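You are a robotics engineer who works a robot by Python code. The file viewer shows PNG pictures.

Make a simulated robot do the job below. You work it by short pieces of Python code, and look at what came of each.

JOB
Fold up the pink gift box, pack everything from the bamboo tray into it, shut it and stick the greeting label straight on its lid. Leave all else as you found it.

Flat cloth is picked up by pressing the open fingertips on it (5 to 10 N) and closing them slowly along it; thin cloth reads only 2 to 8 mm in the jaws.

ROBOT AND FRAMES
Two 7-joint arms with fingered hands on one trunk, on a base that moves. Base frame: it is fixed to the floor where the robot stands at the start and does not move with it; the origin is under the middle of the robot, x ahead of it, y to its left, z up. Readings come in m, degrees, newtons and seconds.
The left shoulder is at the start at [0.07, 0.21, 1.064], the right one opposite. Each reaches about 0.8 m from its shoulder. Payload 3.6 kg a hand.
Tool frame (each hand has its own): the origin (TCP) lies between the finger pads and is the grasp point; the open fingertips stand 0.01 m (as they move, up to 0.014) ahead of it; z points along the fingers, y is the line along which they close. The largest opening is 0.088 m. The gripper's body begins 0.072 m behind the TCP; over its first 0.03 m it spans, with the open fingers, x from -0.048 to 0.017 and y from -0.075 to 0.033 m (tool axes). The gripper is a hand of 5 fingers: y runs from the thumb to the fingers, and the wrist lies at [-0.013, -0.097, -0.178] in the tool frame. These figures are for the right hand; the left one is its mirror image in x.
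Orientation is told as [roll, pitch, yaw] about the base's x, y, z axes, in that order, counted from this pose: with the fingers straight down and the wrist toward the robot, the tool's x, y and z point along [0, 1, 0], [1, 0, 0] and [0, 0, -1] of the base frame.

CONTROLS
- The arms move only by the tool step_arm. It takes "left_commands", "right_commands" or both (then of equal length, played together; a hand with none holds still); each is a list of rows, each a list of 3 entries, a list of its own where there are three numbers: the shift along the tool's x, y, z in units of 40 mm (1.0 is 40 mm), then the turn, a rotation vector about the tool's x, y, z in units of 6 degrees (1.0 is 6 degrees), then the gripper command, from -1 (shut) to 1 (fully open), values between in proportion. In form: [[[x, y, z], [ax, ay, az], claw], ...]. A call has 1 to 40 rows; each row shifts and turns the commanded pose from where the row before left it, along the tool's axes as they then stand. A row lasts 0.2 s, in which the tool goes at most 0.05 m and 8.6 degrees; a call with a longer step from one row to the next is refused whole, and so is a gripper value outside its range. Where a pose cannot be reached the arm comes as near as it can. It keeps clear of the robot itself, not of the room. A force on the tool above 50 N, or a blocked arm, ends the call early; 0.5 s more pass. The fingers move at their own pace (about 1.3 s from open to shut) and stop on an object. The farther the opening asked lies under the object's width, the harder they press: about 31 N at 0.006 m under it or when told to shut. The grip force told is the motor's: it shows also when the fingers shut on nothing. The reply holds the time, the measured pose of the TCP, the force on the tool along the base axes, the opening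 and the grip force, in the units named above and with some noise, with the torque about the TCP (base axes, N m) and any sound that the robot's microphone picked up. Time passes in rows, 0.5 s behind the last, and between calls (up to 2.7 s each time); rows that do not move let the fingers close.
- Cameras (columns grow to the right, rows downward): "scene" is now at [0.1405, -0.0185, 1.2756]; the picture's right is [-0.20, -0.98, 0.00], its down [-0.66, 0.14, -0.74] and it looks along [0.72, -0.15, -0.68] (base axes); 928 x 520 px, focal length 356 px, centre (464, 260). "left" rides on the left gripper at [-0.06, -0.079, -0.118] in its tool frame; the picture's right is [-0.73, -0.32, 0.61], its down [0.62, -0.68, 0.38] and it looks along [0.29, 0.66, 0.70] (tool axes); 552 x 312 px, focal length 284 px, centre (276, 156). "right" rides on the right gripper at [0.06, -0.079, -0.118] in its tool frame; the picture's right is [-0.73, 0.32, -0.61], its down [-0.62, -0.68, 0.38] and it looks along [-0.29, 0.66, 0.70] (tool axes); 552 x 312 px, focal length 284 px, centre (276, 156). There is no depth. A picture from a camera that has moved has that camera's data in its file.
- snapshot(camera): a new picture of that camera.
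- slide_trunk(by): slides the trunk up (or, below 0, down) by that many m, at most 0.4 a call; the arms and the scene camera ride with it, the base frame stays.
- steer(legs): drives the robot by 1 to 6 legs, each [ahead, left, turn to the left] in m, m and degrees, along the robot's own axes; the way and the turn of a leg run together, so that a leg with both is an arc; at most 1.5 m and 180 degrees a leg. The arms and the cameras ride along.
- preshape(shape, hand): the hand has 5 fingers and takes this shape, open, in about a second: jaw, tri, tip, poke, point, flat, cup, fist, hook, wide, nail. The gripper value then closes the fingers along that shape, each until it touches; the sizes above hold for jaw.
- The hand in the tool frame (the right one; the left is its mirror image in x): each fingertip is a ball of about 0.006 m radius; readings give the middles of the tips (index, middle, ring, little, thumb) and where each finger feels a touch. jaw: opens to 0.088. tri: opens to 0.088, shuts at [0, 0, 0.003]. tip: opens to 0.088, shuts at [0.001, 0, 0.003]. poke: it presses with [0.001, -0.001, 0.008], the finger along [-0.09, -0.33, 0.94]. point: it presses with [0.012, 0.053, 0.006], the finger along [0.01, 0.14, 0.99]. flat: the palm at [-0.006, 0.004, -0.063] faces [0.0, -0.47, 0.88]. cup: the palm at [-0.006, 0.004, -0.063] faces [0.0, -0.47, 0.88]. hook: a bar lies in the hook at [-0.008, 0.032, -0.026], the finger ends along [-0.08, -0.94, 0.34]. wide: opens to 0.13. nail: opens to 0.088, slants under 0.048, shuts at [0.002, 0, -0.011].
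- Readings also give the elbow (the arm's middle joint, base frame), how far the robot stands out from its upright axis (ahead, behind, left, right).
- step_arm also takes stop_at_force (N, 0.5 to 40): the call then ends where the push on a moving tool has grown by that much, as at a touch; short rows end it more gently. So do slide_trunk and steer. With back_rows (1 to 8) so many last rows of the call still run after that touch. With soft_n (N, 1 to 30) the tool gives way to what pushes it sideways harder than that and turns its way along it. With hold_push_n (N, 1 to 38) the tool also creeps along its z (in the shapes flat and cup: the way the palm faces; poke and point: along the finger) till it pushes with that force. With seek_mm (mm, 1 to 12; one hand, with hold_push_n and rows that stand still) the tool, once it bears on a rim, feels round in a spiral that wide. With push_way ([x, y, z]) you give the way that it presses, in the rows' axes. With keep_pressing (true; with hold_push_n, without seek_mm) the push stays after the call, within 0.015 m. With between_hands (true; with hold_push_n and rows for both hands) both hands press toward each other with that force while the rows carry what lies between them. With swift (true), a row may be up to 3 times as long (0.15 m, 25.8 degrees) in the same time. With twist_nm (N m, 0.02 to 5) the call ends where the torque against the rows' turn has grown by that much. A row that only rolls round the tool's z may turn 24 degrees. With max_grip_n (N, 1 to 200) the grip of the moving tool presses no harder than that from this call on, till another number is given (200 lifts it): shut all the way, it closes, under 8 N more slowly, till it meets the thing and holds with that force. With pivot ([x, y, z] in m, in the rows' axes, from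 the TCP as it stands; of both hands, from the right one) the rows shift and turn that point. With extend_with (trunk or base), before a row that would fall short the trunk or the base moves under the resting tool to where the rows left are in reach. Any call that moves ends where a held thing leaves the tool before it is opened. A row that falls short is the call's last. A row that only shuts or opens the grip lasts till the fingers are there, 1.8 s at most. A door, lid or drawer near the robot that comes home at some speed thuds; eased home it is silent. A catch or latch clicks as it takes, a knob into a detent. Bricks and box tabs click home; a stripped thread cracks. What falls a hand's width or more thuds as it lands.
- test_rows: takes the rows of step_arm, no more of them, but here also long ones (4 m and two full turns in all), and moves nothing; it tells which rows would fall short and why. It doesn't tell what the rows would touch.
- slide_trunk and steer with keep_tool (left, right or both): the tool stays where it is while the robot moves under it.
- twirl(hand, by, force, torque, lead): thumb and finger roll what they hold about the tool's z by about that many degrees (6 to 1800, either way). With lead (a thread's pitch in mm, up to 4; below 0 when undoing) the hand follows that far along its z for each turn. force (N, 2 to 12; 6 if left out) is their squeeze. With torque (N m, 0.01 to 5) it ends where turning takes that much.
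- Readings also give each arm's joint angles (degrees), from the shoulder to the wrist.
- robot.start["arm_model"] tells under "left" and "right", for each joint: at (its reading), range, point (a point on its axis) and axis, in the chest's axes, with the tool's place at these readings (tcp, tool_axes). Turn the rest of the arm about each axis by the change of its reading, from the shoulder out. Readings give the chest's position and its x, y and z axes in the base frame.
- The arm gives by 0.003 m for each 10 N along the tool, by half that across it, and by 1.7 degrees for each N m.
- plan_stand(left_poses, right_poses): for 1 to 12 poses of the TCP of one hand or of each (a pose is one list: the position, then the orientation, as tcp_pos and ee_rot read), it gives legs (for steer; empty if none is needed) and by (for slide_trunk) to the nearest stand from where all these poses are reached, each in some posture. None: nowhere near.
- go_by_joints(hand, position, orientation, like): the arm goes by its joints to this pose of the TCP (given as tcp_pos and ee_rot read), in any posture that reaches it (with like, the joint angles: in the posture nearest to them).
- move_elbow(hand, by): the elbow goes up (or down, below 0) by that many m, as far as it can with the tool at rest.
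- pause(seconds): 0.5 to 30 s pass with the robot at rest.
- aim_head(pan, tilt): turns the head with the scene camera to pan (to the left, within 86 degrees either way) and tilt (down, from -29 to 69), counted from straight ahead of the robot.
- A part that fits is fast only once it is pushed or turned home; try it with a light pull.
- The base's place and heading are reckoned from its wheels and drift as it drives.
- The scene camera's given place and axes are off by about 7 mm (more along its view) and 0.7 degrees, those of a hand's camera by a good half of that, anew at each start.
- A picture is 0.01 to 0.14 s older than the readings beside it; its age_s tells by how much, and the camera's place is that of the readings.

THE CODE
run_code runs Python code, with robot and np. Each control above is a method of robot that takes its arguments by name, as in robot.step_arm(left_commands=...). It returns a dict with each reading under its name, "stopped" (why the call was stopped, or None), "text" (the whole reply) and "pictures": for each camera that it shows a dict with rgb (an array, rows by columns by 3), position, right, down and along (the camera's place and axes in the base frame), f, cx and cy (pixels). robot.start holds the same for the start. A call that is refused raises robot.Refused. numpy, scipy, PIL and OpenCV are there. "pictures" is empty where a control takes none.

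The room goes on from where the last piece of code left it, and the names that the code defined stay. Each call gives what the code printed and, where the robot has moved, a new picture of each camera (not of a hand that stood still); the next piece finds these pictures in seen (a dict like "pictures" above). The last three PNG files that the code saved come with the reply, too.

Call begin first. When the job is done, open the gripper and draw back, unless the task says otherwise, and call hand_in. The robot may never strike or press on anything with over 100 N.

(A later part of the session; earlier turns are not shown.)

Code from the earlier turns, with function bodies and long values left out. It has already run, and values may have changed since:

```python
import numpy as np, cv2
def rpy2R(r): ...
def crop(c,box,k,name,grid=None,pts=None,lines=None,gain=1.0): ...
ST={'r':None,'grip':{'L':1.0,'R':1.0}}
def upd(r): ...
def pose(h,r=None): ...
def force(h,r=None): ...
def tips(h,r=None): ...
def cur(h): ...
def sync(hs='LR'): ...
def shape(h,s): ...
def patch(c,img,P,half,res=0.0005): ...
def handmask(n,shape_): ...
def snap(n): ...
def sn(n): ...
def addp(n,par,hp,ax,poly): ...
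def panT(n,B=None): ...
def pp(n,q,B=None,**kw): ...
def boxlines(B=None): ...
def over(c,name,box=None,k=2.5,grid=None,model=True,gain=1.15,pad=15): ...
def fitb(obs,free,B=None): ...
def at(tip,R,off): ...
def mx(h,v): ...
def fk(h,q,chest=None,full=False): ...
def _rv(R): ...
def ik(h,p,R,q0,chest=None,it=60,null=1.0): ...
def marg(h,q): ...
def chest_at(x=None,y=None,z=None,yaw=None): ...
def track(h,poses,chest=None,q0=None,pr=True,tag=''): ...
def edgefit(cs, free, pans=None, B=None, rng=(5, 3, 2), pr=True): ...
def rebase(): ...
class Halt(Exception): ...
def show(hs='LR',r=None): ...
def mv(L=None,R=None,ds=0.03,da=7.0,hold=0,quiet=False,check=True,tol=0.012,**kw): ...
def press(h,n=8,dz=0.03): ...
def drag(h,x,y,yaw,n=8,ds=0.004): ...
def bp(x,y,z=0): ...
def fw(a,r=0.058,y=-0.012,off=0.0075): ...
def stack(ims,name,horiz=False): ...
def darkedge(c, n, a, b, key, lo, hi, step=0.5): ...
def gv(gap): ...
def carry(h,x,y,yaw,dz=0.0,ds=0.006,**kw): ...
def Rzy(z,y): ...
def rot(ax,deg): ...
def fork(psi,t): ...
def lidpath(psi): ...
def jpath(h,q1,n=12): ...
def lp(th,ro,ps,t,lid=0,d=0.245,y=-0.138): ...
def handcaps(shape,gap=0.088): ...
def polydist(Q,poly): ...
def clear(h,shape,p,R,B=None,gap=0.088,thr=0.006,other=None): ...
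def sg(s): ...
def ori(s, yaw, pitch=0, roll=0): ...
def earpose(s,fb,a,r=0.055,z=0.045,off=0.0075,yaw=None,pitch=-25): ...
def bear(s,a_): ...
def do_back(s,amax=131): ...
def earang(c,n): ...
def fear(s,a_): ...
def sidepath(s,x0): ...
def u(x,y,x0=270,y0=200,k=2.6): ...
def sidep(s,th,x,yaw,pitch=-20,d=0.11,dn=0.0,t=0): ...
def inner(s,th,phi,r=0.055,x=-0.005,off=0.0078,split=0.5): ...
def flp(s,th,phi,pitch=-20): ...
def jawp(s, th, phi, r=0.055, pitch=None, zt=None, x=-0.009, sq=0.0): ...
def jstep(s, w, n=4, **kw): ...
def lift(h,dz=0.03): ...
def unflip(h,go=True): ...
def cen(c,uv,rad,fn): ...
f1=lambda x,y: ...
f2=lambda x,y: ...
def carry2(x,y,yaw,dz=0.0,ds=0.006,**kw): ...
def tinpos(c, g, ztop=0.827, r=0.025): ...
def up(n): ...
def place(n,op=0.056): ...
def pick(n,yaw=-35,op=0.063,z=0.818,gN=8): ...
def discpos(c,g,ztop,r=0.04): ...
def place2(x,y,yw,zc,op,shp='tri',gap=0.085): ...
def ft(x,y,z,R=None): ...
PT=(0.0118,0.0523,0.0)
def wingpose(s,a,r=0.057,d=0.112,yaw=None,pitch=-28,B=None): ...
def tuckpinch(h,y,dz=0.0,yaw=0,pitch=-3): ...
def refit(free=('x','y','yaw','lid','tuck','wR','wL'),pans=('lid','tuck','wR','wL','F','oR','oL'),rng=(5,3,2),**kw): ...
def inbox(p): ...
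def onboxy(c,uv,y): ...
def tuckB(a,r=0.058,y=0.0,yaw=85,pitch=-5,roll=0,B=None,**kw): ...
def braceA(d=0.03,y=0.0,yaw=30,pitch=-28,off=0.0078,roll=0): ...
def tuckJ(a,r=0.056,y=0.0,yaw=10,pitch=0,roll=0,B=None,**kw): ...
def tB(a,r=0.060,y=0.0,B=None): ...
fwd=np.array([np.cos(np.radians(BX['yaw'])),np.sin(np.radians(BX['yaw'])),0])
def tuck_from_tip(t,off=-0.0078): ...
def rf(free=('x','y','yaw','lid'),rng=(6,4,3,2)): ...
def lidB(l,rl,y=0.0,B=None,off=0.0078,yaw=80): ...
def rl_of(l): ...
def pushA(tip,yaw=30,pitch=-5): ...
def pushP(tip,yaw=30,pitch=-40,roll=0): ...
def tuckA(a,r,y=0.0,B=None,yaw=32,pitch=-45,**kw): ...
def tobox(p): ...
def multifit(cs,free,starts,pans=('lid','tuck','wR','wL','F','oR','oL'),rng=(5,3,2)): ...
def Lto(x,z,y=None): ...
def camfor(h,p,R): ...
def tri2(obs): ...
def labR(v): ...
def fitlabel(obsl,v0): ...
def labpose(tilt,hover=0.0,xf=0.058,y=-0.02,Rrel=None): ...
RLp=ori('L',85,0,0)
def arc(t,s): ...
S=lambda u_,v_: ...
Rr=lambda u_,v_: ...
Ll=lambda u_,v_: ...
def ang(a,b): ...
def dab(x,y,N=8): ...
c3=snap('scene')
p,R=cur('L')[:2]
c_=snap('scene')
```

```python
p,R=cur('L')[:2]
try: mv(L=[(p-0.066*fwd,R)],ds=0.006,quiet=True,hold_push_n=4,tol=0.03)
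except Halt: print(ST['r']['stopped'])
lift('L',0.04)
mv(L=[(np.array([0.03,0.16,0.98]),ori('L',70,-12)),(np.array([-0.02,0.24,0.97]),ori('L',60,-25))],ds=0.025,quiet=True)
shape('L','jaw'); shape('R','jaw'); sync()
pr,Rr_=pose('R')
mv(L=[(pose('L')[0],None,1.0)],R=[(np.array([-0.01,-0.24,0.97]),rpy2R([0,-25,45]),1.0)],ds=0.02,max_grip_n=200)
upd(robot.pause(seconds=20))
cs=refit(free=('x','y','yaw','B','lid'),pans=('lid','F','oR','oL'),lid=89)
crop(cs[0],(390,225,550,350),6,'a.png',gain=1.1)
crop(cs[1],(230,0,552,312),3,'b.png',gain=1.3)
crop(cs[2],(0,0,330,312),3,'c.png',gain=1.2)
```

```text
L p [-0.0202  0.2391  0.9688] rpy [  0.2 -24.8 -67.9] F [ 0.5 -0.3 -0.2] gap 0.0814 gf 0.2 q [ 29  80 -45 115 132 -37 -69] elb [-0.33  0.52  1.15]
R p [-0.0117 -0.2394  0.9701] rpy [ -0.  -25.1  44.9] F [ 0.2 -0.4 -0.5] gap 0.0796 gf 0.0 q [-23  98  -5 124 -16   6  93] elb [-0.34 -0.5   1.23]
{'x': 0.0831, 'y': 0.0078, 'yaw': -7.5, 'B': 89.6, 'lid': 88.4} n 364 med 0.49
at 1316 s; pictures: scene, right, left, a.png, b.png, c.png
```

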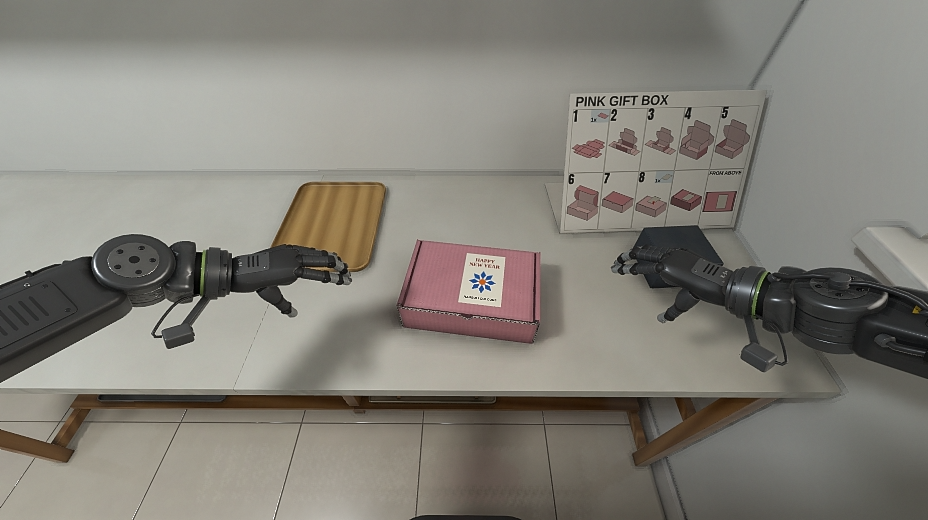

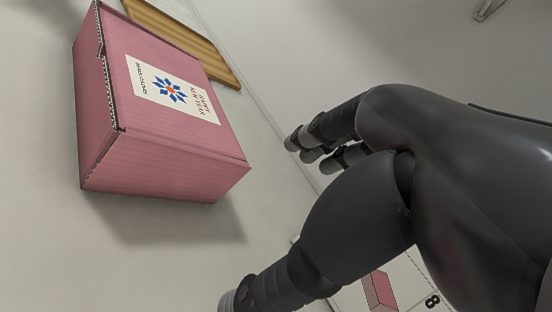

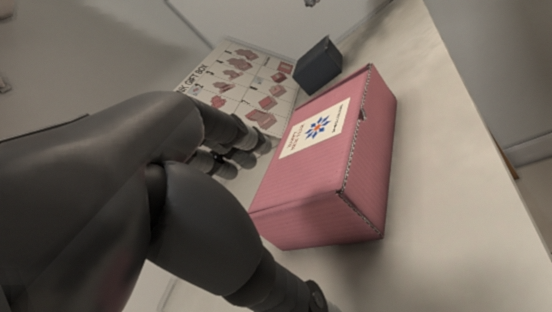

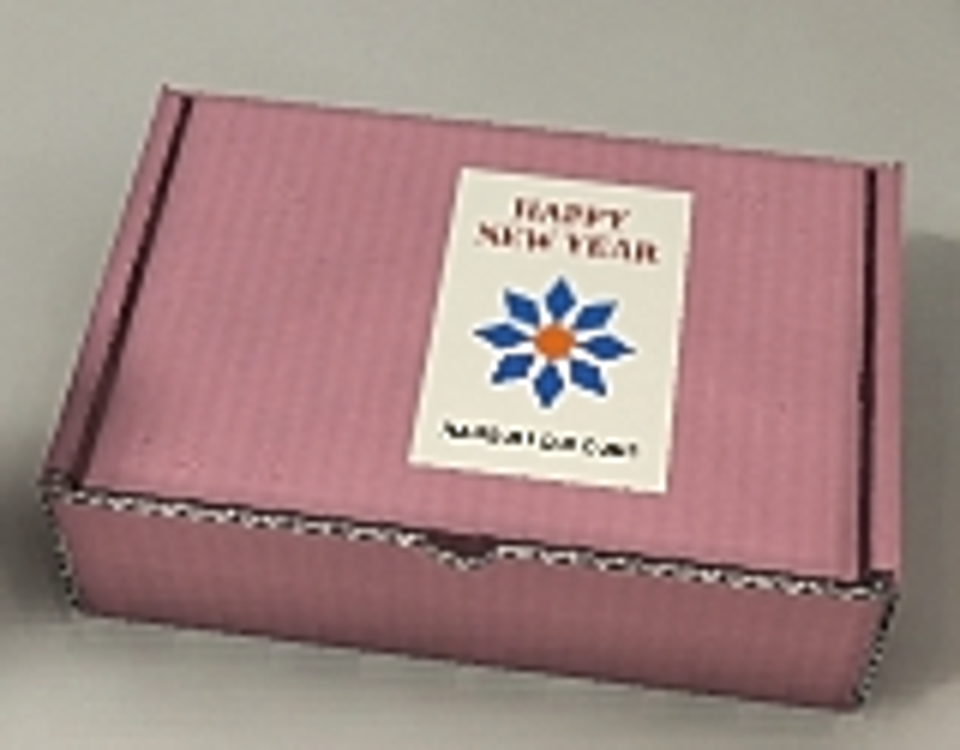

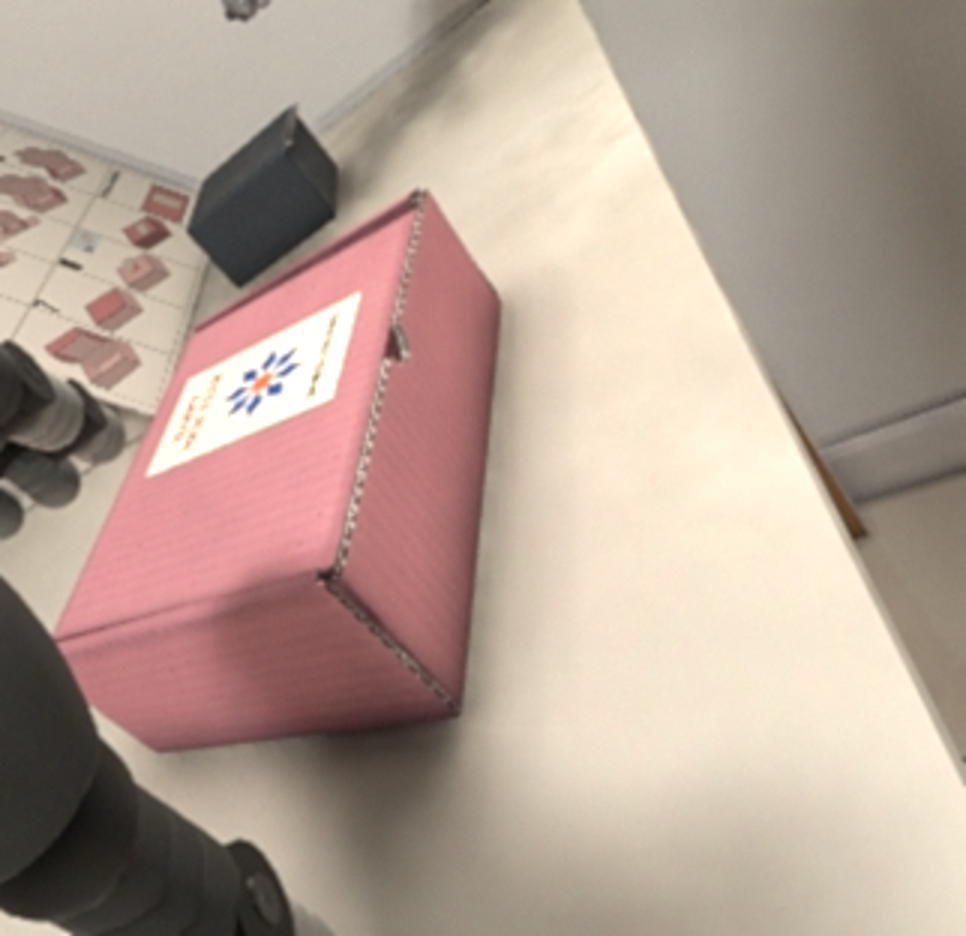

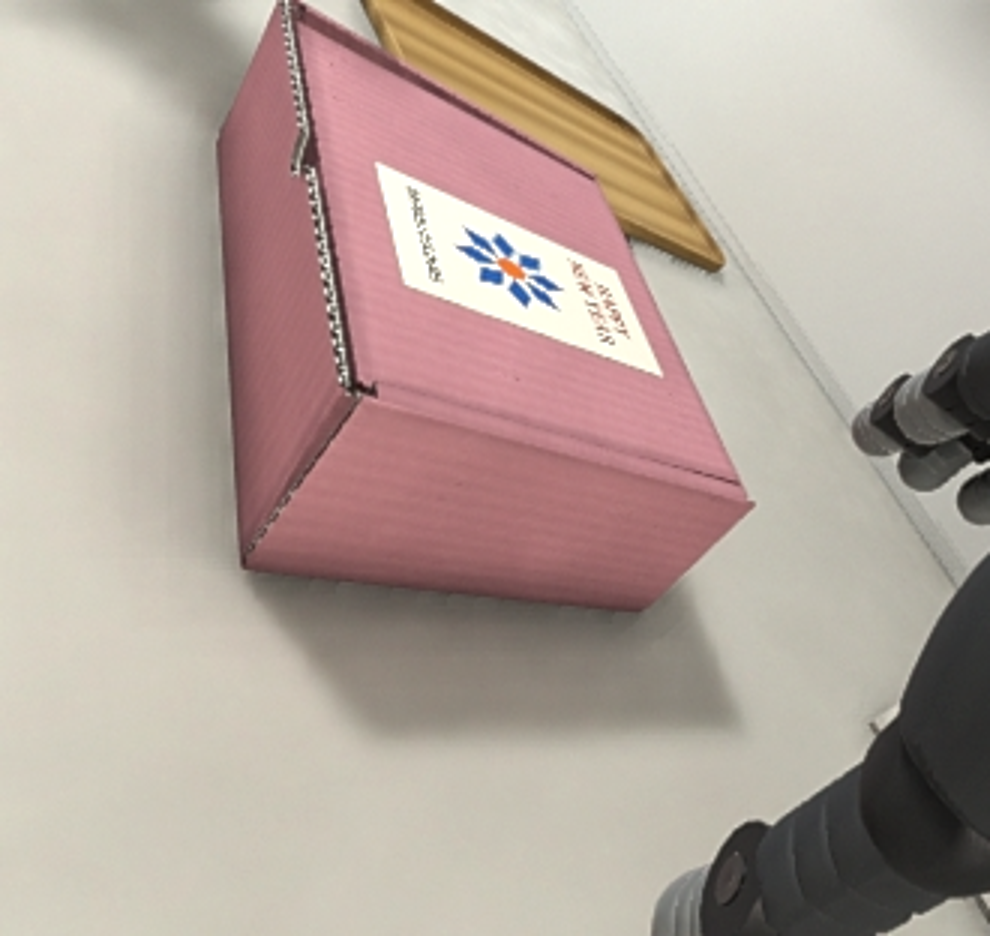

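```python
upd(robot.steer(legs=[[-0.12,0.04,0]])); sync()
upd(robot.aim_head(pan=-3,tilt=38))
upd(robot.pause(seconds=15))
c3=snap('scene'); crop(c3,(250,130,760,380),2.4,'a.png',gain=1.1)
print(ST['r']['stopped']); show('L'); show('R')
```

```text
None
L p [-0.1403  0.2794  0.9685] rpy [  0.2 -24.9 -67.6] Fm [-0. -0. -0.] gap 0.0814 gf 0.0 q [ 29  80 -45 115 132 -38 -69] elb [-0.45  0.56  1.15]
R p [-0.1323 -0.1992  0.9706] rpy [  0.2 -25.1  45.1] Fm [ 0. -0.  0.] gap 0.0796 gf 0.1 q [-23  98  -5 124 -16   6  93] elb [-0.46 -0.46  1.23]
at 1336 s; pictures: scene, right, left, a.png
```

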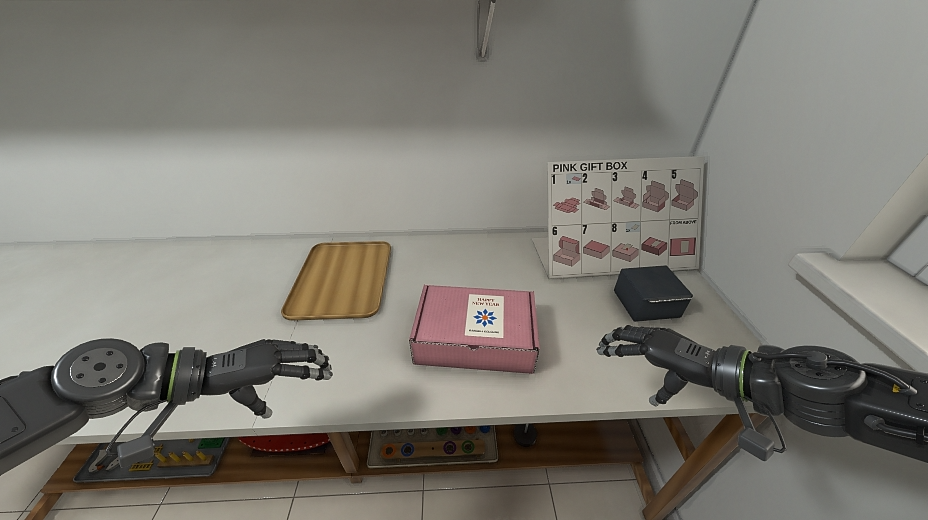

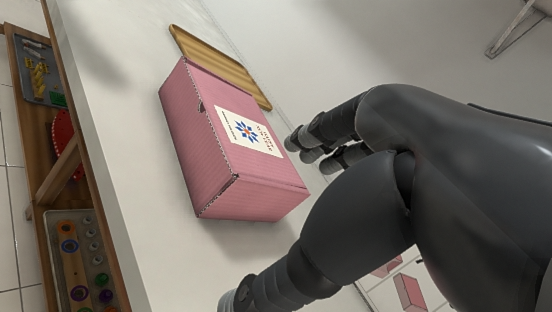

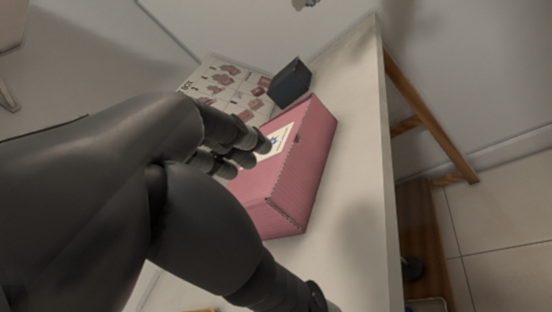

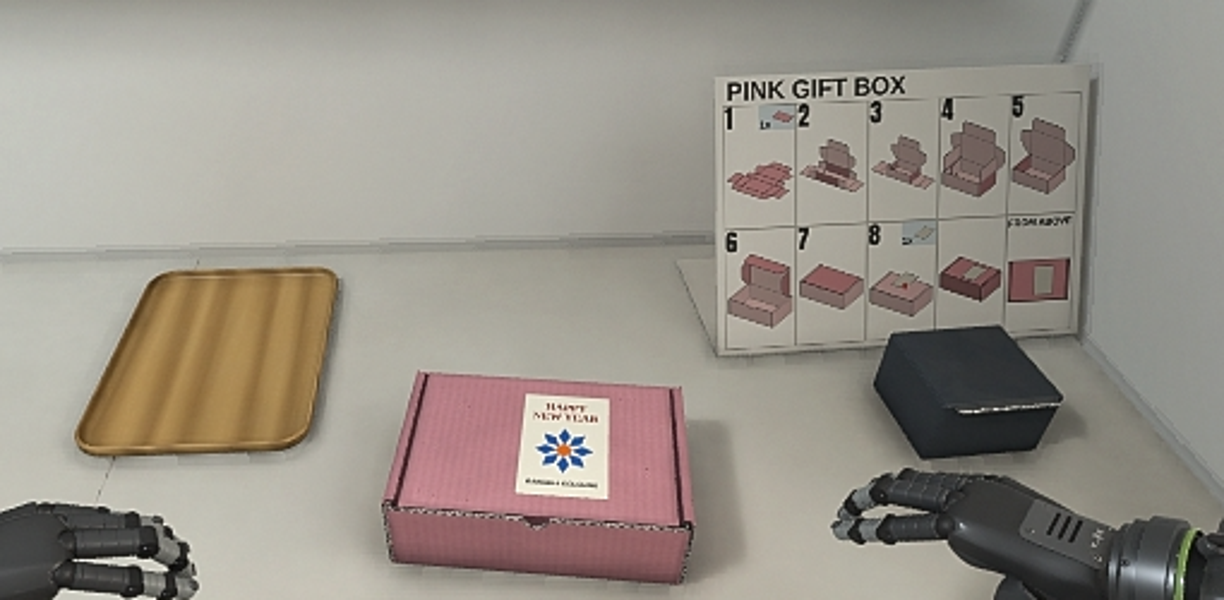

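Request:
hand_in()

```text
Handed in.
```

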